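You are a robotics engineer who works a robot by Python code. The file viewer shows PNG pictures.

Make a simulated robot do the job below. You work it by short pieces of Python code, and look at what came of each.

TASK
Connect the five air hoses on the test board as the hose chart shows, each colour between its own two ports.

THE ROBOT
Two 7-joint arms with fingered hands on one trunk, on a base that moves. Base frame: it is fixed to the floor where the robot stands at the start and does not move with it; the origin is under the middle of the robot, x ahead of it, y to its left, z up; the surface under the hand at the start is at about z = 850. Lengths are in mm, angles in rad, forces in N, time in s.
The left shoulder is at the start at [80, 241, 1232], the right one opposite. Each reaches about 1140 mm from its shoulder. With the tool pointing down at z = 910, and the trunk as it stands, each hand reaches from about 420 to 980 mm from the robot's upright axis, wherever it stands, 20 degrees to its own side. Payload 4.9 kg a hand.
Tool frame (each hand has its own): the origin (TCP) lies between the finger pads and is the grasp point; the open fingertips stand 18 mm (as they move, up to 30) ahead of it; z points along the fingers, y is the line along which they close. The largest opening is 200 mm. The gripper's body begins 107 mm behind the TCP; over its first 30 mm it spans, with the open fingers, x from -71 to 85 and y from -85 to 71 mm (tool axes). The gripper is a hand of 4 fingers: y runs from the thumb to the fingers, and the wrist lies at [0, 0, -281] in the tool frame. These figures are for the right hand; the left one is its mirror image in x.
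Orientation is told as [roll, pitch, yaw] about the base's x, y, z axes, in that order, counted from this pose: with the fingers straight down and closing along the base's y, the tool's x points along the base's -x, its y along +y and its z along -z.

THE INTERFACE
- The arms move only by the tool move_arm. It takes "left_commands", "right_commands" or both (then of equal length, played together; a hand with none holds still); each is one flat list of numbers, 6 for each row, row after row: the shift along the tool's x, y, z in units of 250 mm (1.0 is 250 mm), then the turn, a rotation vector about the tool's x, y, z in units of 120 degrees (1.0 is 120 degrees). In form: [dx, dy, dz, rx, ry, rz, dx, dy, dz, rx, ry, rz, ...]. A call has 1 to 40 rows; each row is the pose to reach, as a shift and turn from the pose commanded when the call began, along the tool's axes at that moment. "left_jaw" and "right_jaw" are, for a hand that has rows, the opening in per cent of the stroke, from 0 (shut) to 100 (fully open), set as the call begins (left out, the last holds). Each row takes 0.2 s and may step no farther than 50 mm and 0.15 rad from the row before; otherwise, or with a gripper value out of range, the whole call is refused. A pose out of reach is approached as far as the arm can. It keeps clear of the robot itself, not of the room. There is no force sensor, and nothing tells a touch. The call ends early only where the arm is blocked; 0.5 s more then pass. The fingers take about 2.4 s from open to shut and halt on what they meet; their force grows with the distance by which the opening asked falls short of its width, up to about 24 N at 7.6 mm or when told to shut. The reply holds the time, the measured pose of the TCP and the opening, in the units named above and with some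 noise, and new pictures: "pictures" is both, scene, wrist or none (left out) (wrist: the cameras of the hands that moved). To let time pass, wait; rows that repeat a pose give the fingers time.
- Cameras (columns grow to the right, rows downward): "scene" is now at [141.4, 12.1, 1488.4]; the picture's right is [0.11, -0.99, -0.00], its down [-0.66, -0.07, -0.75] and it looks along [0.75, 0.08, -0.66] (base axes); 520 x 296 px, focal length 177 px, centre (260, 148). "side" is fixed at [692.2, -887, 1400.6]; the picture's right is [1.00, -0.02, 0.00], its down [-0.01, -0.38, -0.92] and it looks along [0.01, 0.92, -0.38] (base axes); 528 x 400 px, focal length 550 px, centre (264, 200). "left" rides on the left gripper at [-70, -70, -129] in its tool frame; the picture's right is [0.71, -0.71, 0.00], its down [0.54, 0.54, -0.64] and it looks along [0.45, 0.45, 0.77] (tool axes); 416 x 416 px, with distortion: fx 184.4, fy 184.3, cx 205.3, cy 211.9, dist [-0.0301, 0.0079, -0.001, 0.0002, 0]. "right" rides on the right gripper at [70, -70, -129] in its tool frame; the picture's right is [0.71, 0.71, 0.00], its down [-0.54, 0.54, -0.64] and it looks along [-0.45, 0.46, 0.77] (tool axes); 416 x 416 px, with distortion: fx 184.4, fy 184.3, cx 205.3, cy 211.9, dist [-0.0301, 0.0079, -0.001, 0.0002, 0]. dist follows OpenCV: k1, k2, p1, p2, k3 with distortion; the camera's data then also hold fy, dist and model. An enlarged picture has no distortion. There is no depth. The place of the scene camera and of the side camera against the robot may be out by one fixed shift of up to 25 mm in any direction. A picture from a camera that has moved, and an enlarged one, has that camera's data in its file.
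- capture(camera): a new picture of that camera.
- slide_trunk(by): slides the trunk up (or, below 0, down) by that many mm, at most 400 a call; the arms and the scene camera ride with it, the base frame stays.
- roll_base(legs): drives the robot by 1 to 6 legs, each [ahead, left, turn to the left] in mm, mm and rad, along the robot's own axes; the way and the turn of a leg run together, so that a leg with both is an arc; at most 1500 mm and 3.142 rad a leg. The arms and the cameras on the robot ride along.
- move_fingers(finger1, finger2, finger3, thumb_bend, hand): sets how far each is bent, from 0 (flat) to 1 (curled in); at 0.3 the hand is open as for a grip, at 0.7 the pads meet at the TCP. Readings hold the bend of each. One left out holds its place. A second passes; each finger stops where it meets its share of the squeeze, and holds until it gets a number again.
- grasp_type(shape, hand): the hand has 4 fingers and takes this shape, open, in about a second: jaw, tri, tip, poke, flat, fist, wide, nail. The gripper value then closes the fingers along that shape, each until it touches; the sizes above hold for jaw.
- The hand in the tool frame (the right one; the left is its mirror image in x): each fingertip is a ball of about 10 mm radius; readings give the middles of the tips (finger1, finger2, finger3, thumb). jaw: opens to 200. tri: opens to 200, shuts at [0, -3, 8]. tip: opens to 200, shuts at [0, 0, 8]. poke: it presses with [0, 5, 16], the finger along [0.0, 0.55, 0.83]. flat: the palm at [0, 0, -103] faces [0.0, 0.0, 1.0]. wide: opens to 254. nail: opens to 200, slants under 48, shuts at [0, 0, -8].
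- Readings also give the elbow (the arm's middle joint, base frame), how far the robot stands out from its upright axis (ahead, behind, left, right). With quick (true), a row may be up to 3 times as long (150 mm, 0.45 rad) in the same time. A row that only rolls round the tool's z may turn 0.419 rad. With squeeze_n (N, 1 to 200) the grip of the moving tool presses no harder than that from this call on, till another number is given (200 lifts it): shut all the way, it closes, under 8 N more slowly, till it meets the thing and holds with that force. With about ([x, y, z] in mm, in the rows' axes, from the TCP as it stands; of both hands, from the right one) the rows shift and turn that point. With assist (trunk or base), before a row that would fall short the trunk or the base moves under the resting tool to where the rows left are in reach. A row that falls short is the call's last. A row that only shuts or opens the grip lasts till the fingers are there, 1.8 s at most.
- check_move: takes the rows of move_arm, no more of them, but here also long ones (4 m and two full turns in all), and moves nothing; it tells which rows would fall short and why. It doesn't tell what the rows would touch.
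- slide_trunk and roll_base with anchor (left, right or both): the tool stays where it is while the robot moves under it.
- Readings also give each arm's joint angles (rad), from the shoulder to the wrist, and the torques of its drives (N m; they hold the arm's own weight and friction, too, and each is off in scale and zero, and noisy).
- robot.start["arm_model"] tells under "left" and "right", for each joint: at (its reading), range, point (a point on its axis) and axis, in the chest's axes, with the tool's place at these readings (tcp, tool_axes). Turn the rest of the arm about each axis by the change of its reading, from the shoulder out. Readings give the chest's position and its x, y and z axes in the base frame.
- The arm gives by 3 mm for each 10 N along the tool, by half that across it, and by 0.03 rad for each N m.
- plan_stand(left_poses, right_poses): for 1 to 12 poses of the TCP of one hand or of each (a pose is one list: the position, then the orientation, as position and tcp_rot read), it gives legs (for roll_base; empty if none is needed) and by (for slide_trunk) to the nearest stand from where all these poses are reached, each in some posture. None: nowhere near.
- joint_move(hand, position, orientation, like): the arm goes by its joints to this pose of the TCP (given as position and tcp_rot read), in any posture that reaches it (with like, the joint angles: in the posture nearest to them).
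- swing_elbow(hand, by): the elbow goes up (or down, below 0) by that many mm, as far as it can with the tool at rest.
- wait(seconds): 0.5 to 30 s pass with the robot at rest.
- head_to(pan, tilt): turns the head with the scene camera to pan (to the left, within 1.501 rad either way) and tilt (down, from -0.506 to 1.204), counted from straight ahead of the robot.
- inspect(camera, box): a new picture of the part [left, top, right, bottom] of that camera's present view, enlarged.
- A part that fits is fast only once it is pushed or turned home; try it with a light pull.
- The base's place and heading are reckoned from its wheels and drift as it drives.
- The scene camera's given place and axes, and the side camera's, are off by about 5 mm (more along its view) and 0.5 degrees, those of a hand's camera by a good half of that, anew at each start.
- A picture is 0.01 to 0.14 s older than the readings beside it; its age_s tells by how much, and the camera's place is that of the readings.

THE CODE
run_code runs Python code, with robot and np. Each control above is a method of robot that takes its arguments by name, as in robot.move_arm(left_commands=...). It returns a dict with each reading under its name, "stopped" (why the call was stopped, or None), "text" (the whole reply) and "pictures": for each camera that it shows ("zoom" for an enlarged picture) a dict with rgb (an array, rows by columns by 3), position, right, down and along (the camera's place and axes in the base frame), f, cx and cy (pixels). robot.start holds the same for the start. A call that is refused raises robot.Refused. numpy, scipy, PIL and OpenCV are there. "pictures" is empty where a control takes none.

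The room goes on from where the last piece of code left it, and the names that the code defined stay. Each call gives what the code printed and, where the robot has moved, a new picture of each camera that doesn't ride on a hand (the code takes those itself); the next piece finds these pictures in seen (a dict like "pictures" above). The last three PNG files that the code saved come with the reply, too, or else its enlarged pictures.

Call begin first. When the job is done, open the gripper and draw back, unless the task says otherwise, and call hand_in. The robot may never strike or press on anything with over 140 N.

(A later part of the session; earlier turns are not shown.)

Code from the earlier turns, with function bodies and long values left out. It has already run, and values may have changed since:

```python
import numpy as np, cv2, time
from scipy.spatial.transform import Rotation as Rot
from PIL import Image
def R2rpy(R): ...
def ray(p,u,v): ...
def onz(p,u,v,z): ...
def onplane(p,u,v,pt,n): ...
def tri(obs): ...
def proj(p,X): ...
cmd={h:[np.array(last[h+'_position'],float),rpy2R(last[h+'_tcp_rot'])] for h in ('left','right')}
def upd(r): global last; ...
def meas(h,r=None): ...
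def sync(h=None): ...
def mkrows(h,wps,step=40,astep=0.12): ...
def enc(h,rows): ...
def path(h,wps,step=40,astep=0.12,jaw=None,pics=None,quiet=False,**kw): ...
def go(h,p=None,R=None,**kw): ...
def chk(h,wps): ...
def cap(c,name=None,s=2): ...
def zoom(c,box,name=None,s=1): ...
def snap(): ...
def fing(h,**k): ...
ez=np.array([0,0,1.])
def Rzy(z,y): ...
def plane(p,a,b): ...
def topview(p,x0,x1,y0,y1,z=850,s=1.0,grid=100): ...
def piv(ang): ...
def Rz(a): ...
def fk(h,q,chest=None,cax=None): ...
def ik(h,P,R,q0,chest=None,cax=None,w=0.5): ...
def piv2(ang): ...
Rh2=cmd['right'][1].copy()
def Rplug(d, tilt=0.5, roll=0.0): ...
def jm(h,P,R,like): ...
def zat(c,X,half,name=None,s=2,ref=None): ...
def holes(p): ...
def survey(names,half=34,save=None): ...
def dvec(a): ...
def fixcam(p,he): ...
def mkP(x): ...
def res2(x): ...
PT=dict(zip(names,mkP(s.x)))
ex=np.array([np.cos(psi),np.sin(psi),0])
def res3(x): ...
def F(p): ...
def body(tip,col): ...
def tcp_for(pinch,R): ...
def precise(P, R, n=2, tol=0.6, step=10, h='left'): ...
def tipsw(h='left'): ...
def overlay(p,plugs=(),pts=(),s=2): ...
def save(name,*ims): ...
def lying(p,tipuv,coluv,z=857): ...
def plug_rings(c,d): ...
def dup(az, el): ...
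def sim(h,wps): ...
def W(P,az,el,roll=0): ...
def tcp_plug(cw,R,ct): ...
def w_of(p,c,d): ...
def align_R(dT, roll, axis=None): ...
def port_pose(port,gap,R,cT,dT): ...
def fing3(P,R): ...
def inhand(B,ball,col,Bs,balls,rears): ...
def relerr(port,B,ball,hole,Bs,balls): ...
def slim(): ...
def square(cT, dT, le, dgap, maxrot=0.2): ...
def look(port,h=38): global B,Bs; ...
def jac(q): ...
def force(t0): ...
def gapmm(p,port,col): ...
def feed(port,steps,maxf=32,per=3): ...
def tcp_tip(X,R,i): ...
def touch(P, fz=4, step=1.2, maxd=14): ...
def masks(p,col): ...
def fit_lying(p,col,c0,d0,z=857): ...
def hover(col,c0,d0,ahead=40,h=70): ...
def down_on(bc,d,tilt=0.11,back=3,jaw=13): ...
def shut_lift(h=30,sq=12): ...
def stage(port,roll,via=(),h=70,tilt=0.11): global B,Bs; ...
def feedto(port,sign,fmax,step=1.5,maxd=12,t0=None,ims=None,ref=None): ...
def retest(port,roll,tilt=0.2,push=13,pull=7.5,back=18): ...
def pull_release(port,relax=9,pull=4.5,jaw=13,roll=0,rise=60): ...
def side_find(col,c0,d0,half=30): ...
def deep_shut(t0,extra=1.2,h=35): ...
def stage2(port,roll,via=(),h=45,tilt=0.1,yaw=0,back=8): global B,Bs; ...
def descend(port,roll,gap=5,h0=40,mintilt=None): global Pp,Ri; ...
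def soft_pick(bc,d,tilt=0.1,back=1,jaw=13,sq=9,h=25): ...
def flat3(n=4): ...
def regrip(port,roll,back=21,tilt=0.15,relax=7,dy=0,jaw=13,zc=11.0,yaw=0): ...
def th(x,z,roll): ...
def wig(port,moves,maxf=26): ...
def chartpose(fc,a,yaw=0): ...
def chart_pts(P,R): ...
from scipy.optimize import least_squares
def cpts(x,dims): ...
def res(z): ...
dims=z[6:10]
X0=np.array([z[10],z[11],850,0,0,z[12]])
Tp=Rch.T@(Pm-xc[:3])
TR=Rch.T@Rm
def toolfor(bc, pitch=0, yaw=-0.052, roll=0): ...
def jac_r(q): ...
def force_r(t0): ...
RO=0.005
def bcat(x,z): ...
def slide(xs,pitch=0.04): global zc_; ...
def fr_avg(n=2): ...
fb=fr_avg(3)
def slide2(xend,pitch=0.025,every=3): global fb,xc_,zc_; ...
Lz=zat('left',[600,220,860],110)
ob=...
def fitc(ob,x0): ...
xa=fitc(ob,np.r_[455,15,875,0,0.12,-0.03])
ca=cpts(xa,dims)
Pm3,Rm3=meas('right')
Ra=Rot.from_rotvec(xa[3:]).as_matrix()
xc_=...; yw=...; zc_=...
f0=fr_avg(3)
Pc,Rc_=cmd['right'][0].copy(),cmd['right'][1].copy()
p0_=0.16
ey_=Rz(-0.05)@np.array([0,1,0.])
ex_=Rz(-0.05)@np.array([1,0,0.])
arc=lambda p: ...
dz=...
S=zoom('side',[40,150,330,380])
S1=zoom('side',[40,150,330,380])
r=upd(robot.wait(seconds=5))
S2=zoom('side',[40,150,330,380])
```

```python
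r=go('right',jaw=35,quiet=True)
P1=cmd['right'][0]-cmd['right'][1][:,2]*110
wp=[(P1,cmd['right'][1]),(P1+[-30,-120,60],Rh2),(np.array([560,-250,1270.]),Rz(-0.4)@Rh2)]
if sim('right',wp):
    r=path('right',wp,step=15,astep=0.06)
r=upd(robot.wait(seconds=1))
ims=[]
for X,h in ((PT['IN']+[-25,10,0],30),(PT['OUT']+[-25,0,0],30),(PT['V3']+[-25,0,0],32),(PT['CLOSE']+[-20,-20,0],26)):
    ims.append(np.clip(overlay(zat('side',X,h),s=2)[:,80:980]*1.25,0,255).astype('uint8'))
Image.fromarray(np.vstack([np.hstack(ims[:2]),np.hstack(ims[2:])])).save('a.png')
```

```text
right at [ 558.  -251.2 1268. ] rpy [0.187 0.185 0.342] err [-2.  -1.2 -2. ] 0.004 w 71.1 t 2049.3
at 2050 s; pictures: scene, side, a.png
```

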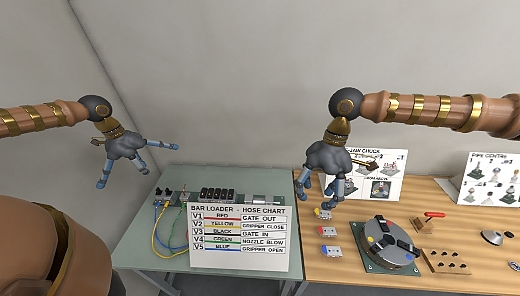

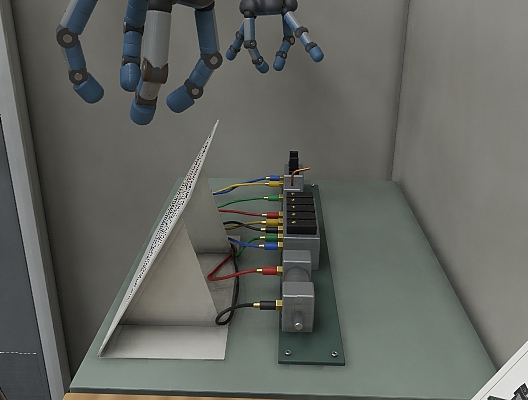

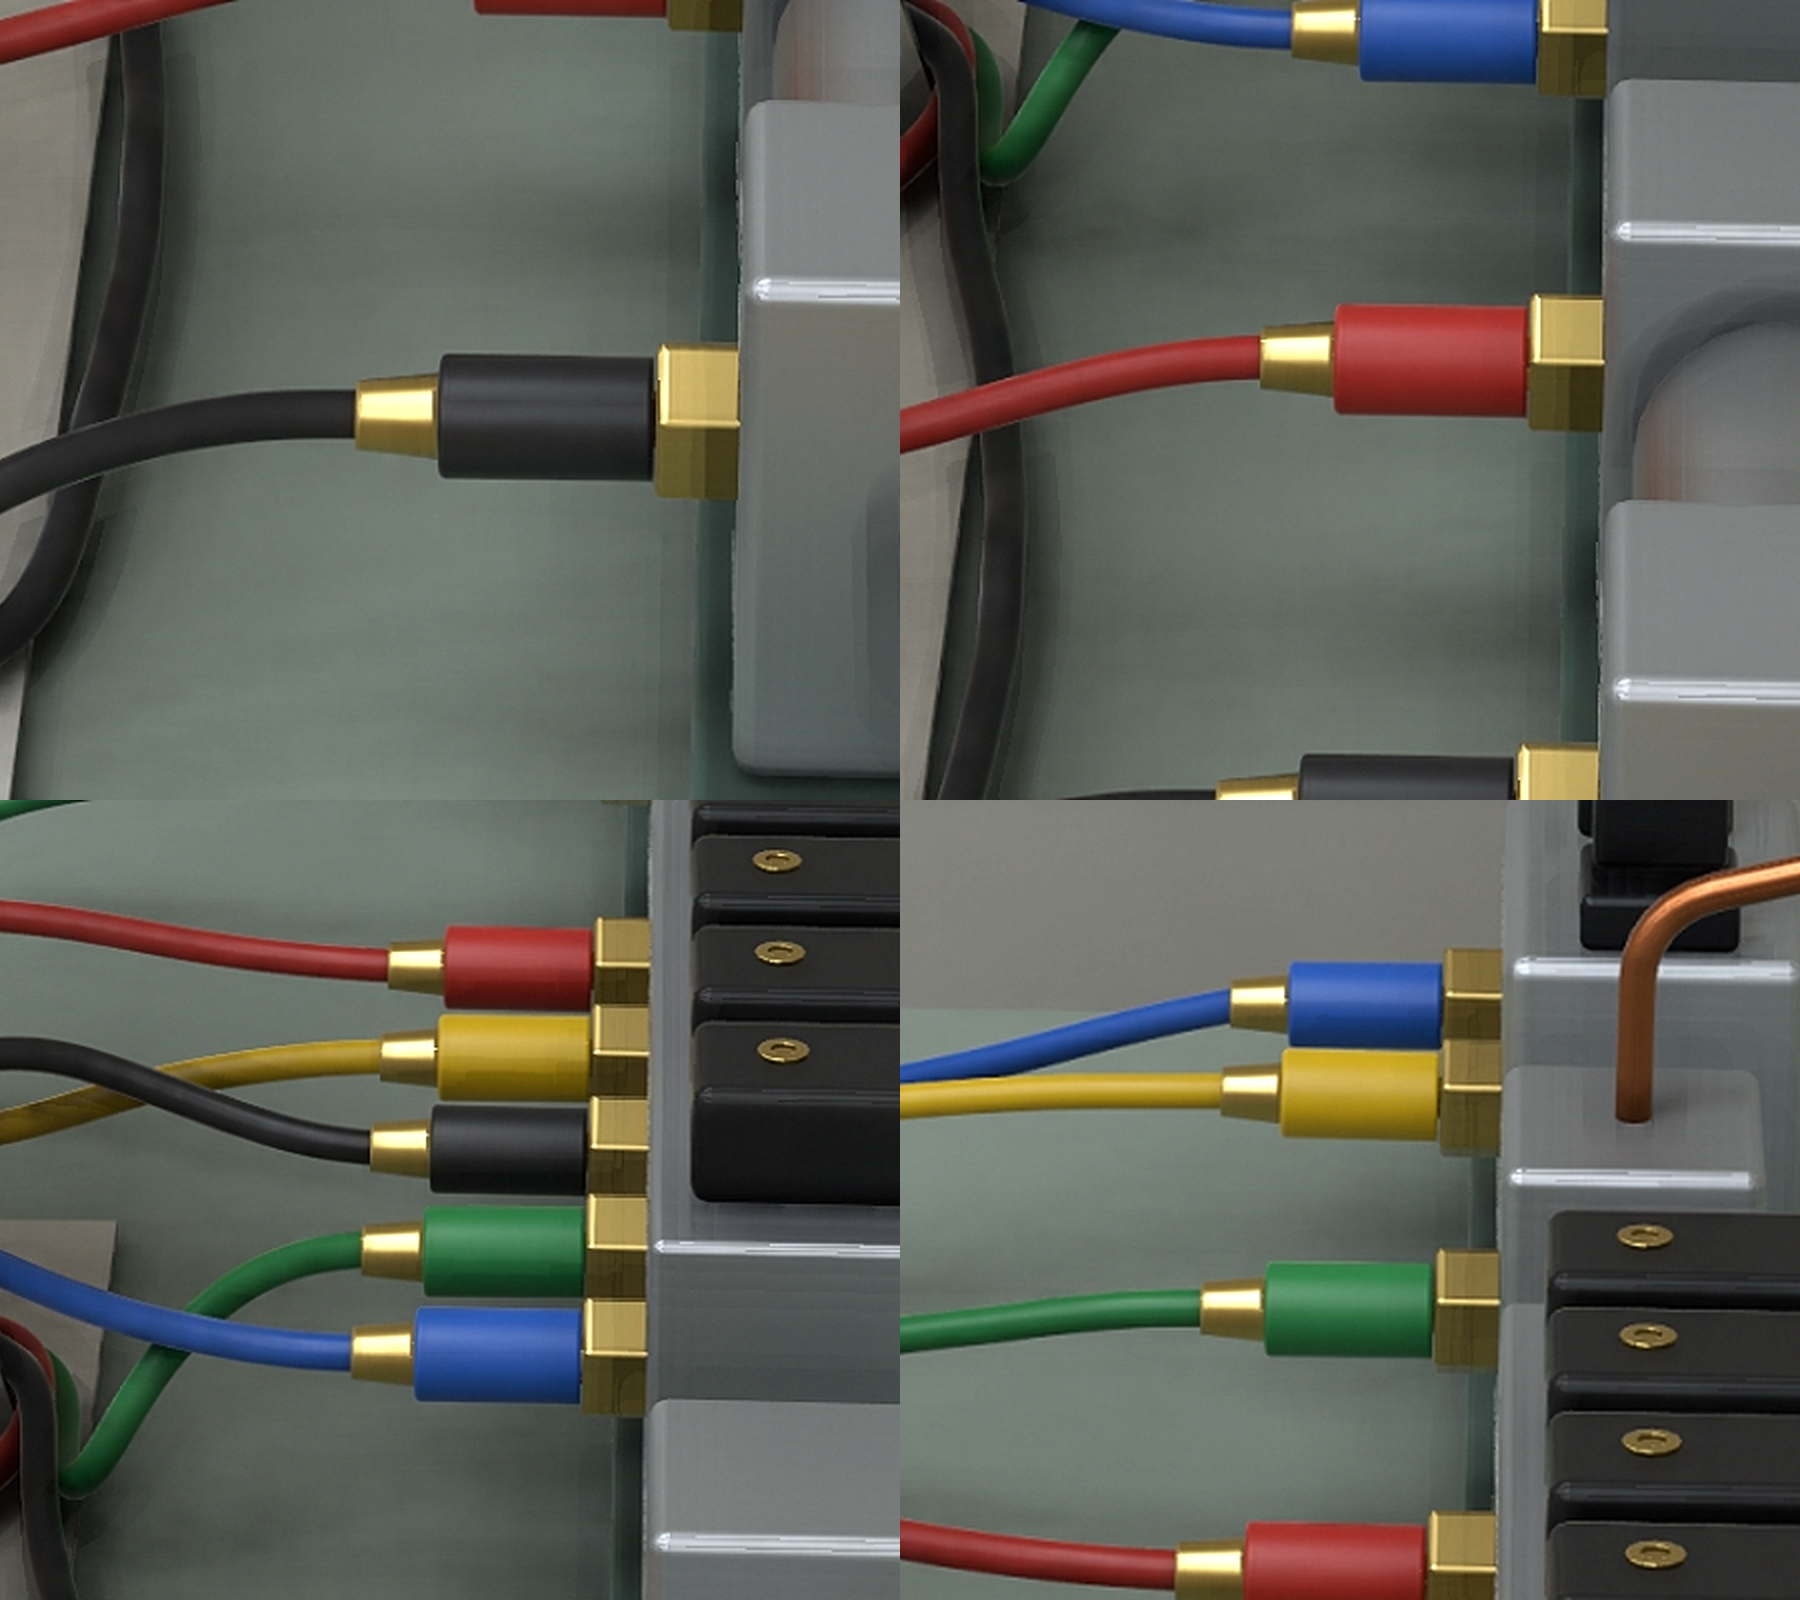

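```python
wp=[W([780,330,1200],-1.2,0.1),W([790,190,1170],-1.5,0.1)]
if sim('left',wp):
    r=path('left',wp,step=25);r=upd(robot.wait(seconds=0.5))
    L=cap('left');Z=zat('left',[660,130,865],60)
    save('a.png',overlay(L),overlay(Z))
Zs=zat('scene',[540,15,990],42);save('b.png',overlay(Zs))
S=zoom('side',[40,100,330,380]);save('c.png',overlay(S,[],list(cpts(X0,dims).values()),s=3))
```

```text
left at [ 789.8  190.4 1170. ] rpy [0.    0.099 1.587] err [-0.2  0.4  0. ] 0.006 w 20.0 t 2053.3
at 2054 s; pictures: scene, side, a.png, b.png, c.png
```

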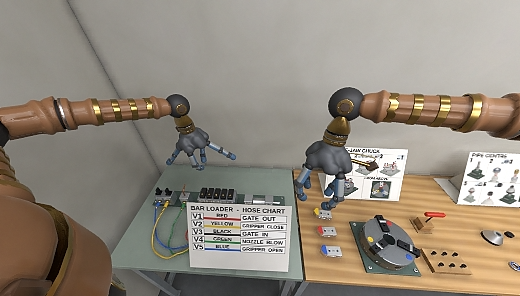

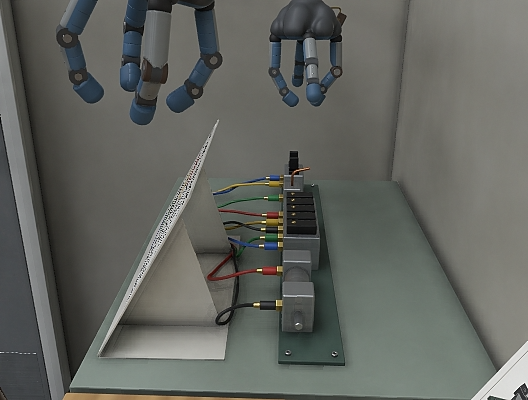

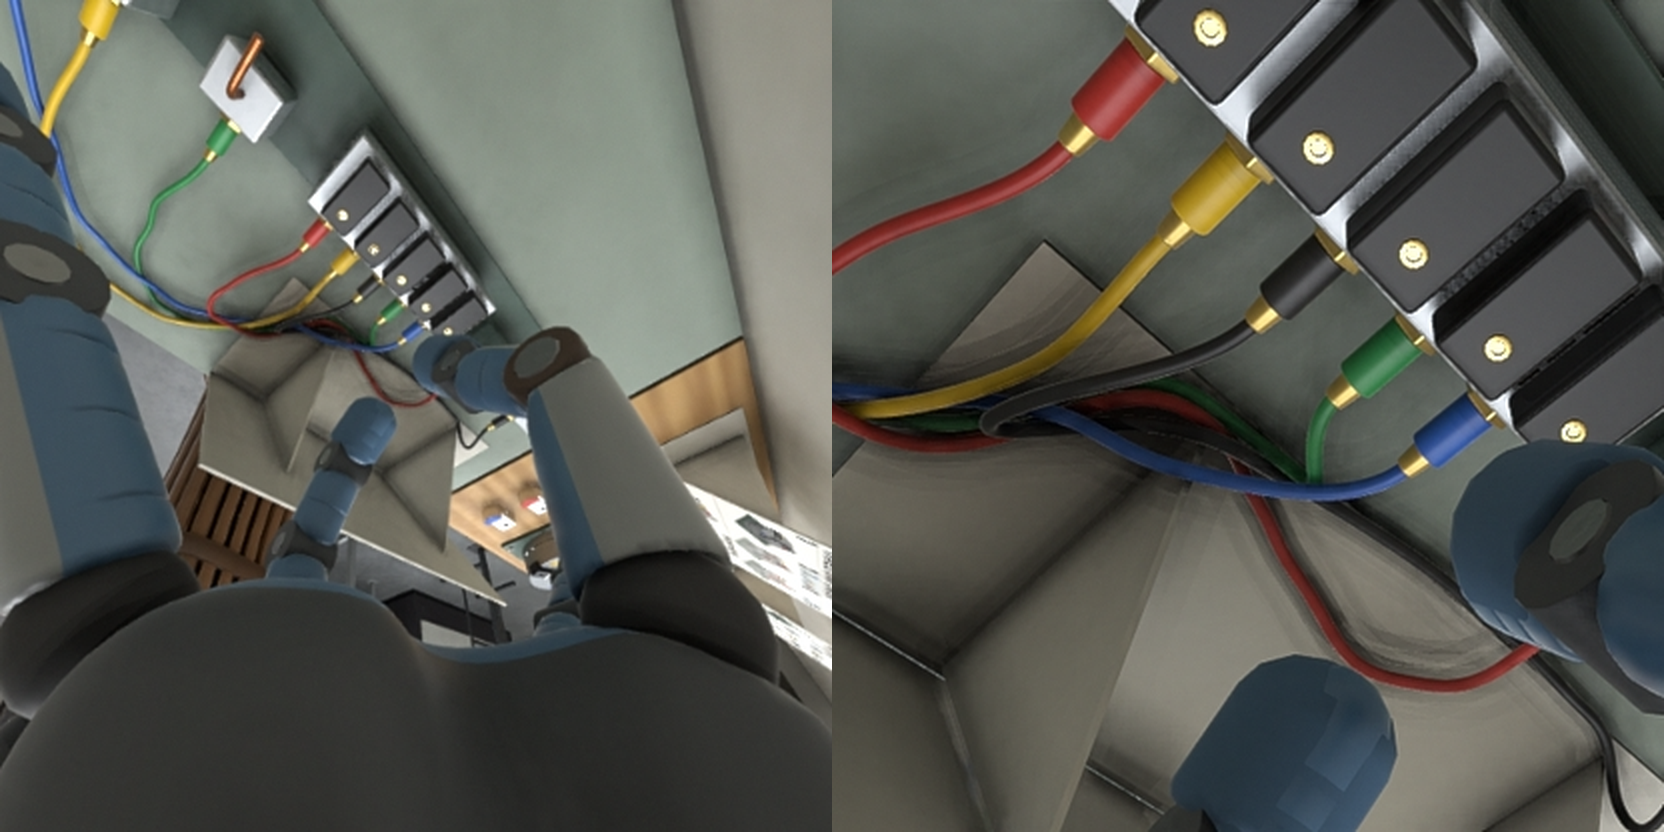

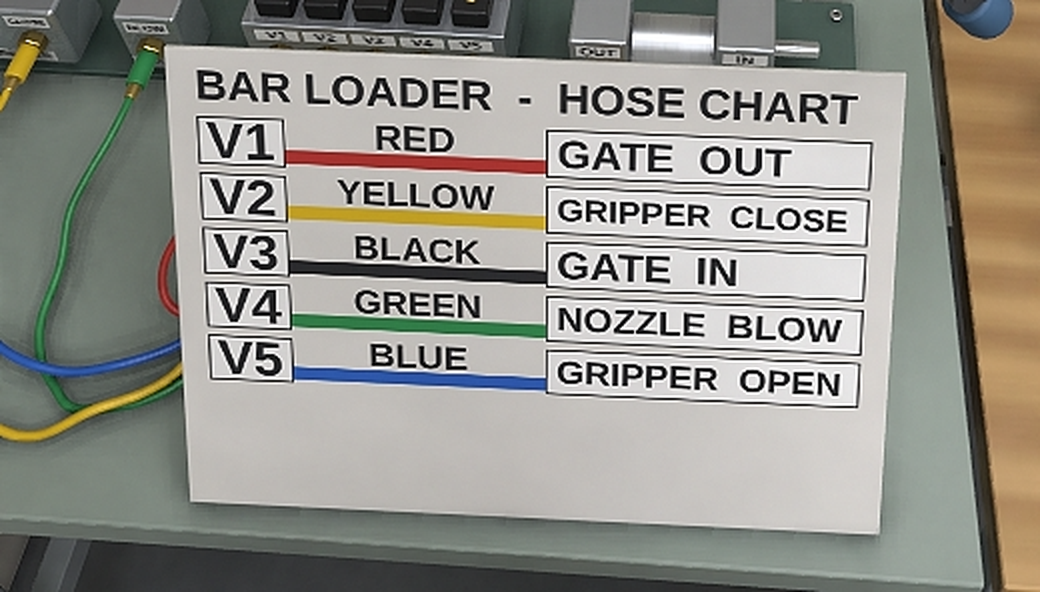

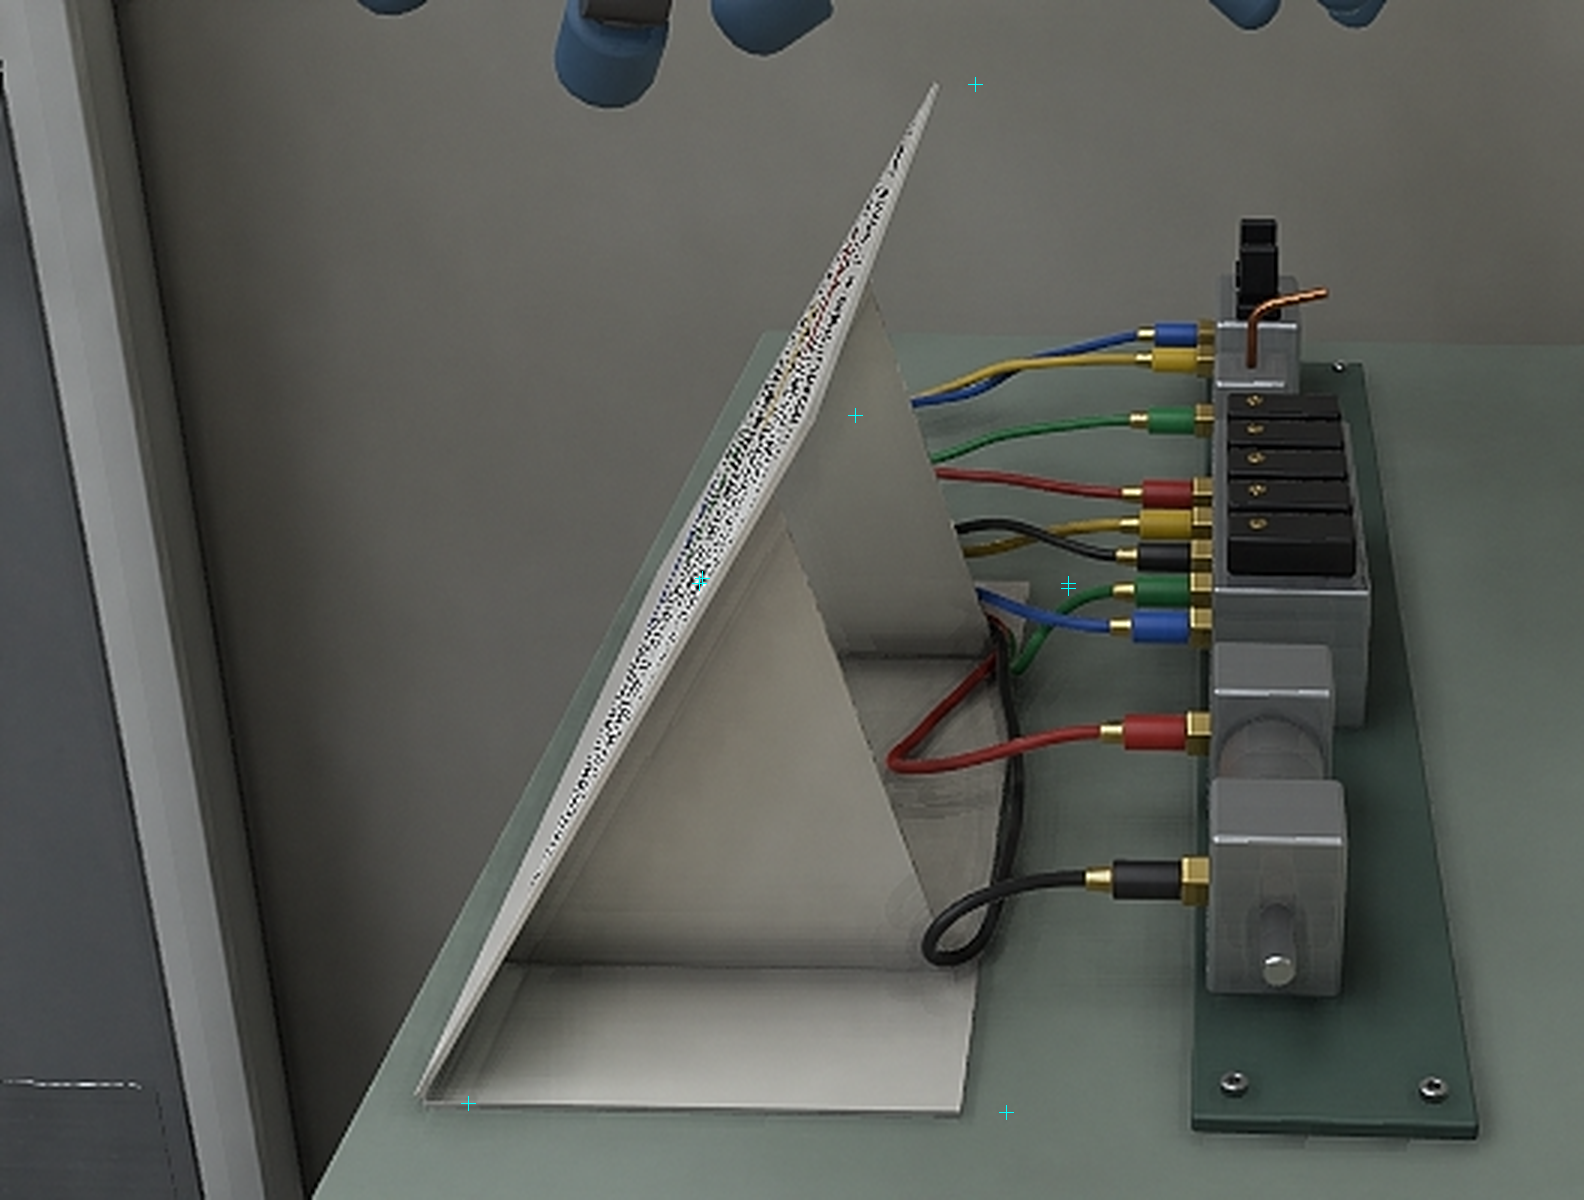

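```python
wl=[W([780,300,1270],-1.1,0.1),W([690,400,1300],-0.7,0.1)]
if sim('left',wl): r=path('left',wl,step=25)
r=go('left',jaw=70,quiet=True)
wr=[(np.array([530,-330,1340.]),Rz(-0.5)@Rh2)]
if sim('right',wr): r=path('right',wr,step=25)
r=go('right',jaw=70,quiet=True)
r=upd(robot.wait(seconds=10))
S=zoom('side',[60,110,360,380]);save('a.png',overlay(S,[],list(cpts(X0,dims).values()),s=3))
print(r['left_position'],r['right_position'],r['left_gripper_width'],r['right_gripper_width'])
```

```text
left at [ 691.4  399.3 1301.6] rpy [-0.003  0.106  2.383] err [ 1.4 -0.7  1.6] 0.007 w 20.0 t 2056.7
right at [ 526.9 -332.8 1338.9] rpy [0.19  0.187 0.245] err [-3.1 -2.8 -1.1] 0.001 w 71.1 t 2060.9
[690.7, 400.4, 1299.9] [527.4, -330.7, 1338.6] 139.4 138.2
at 2072 s; pictures: scene, side, a.png
```

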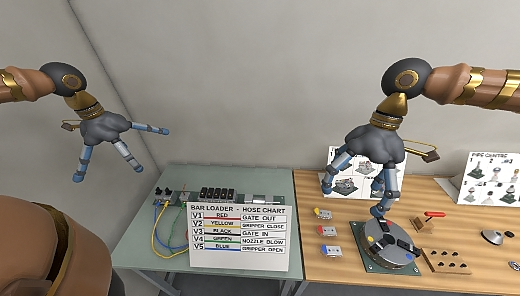

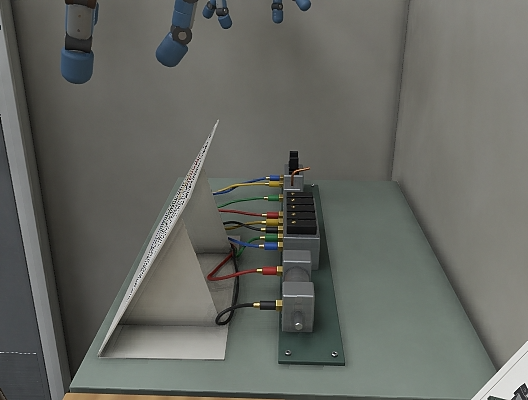

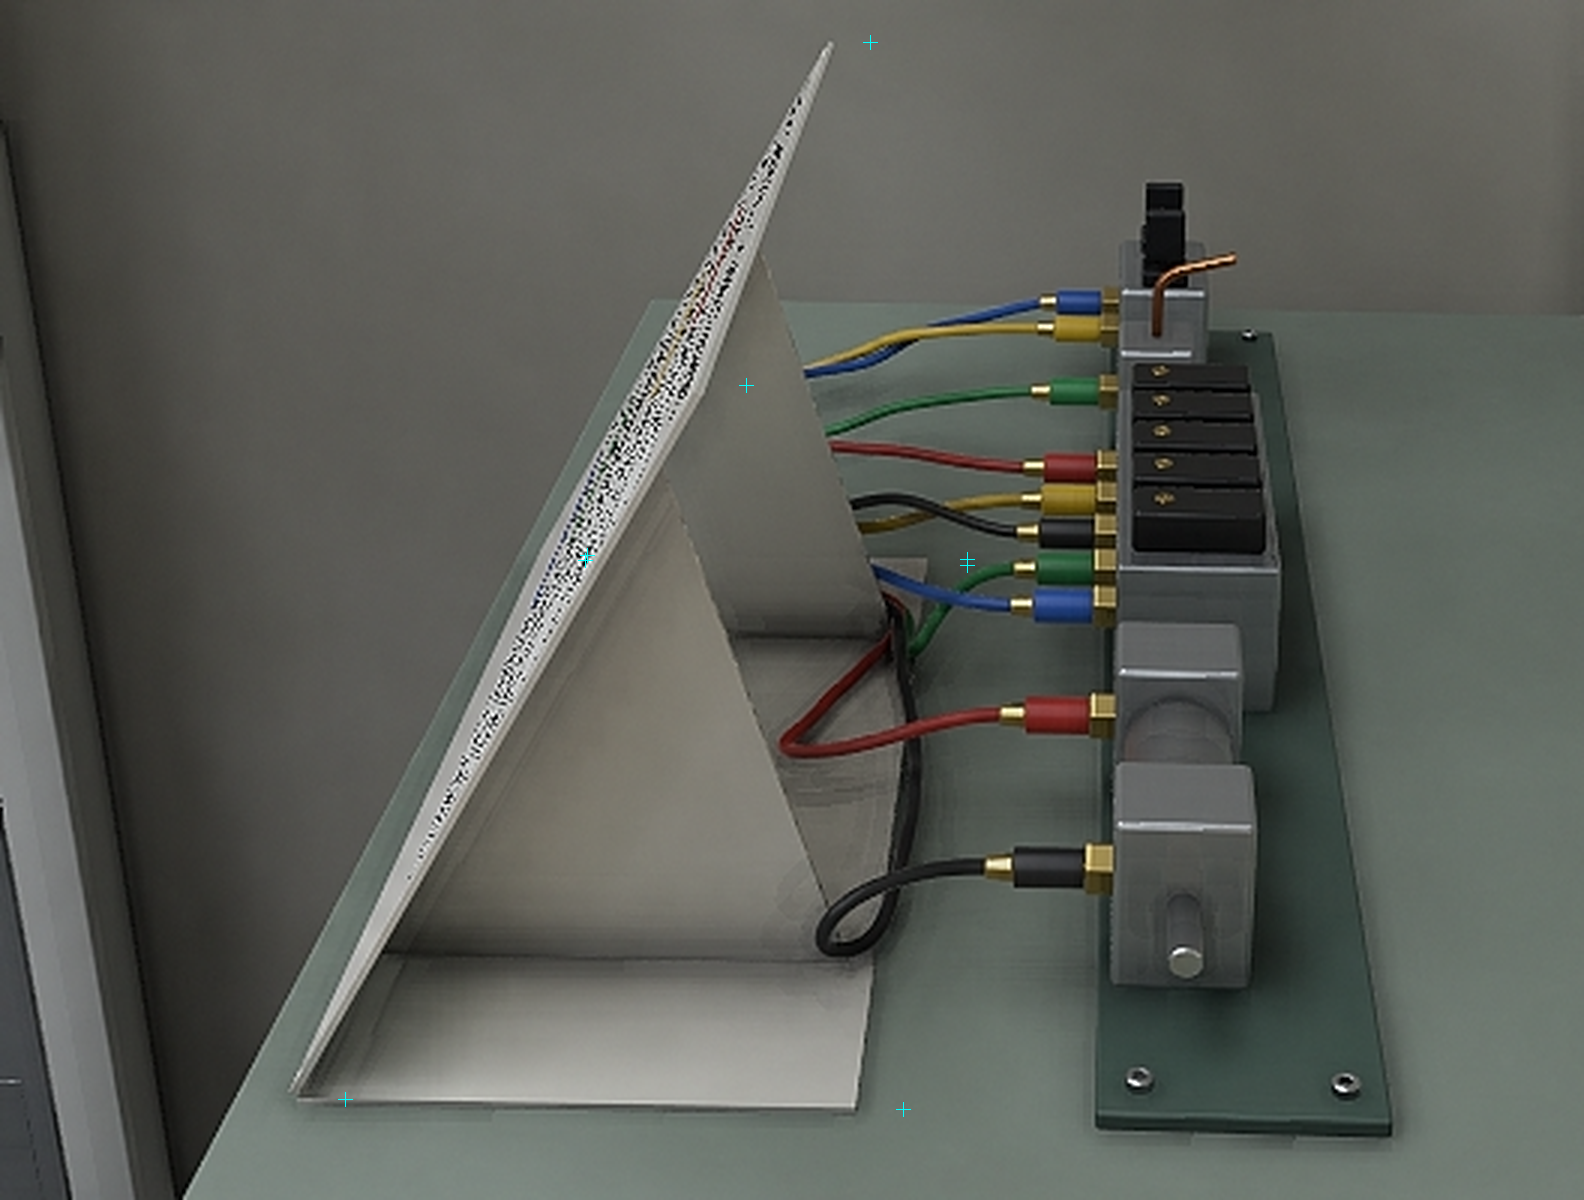

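Request:
hand_in()

```text
Handed in.
```

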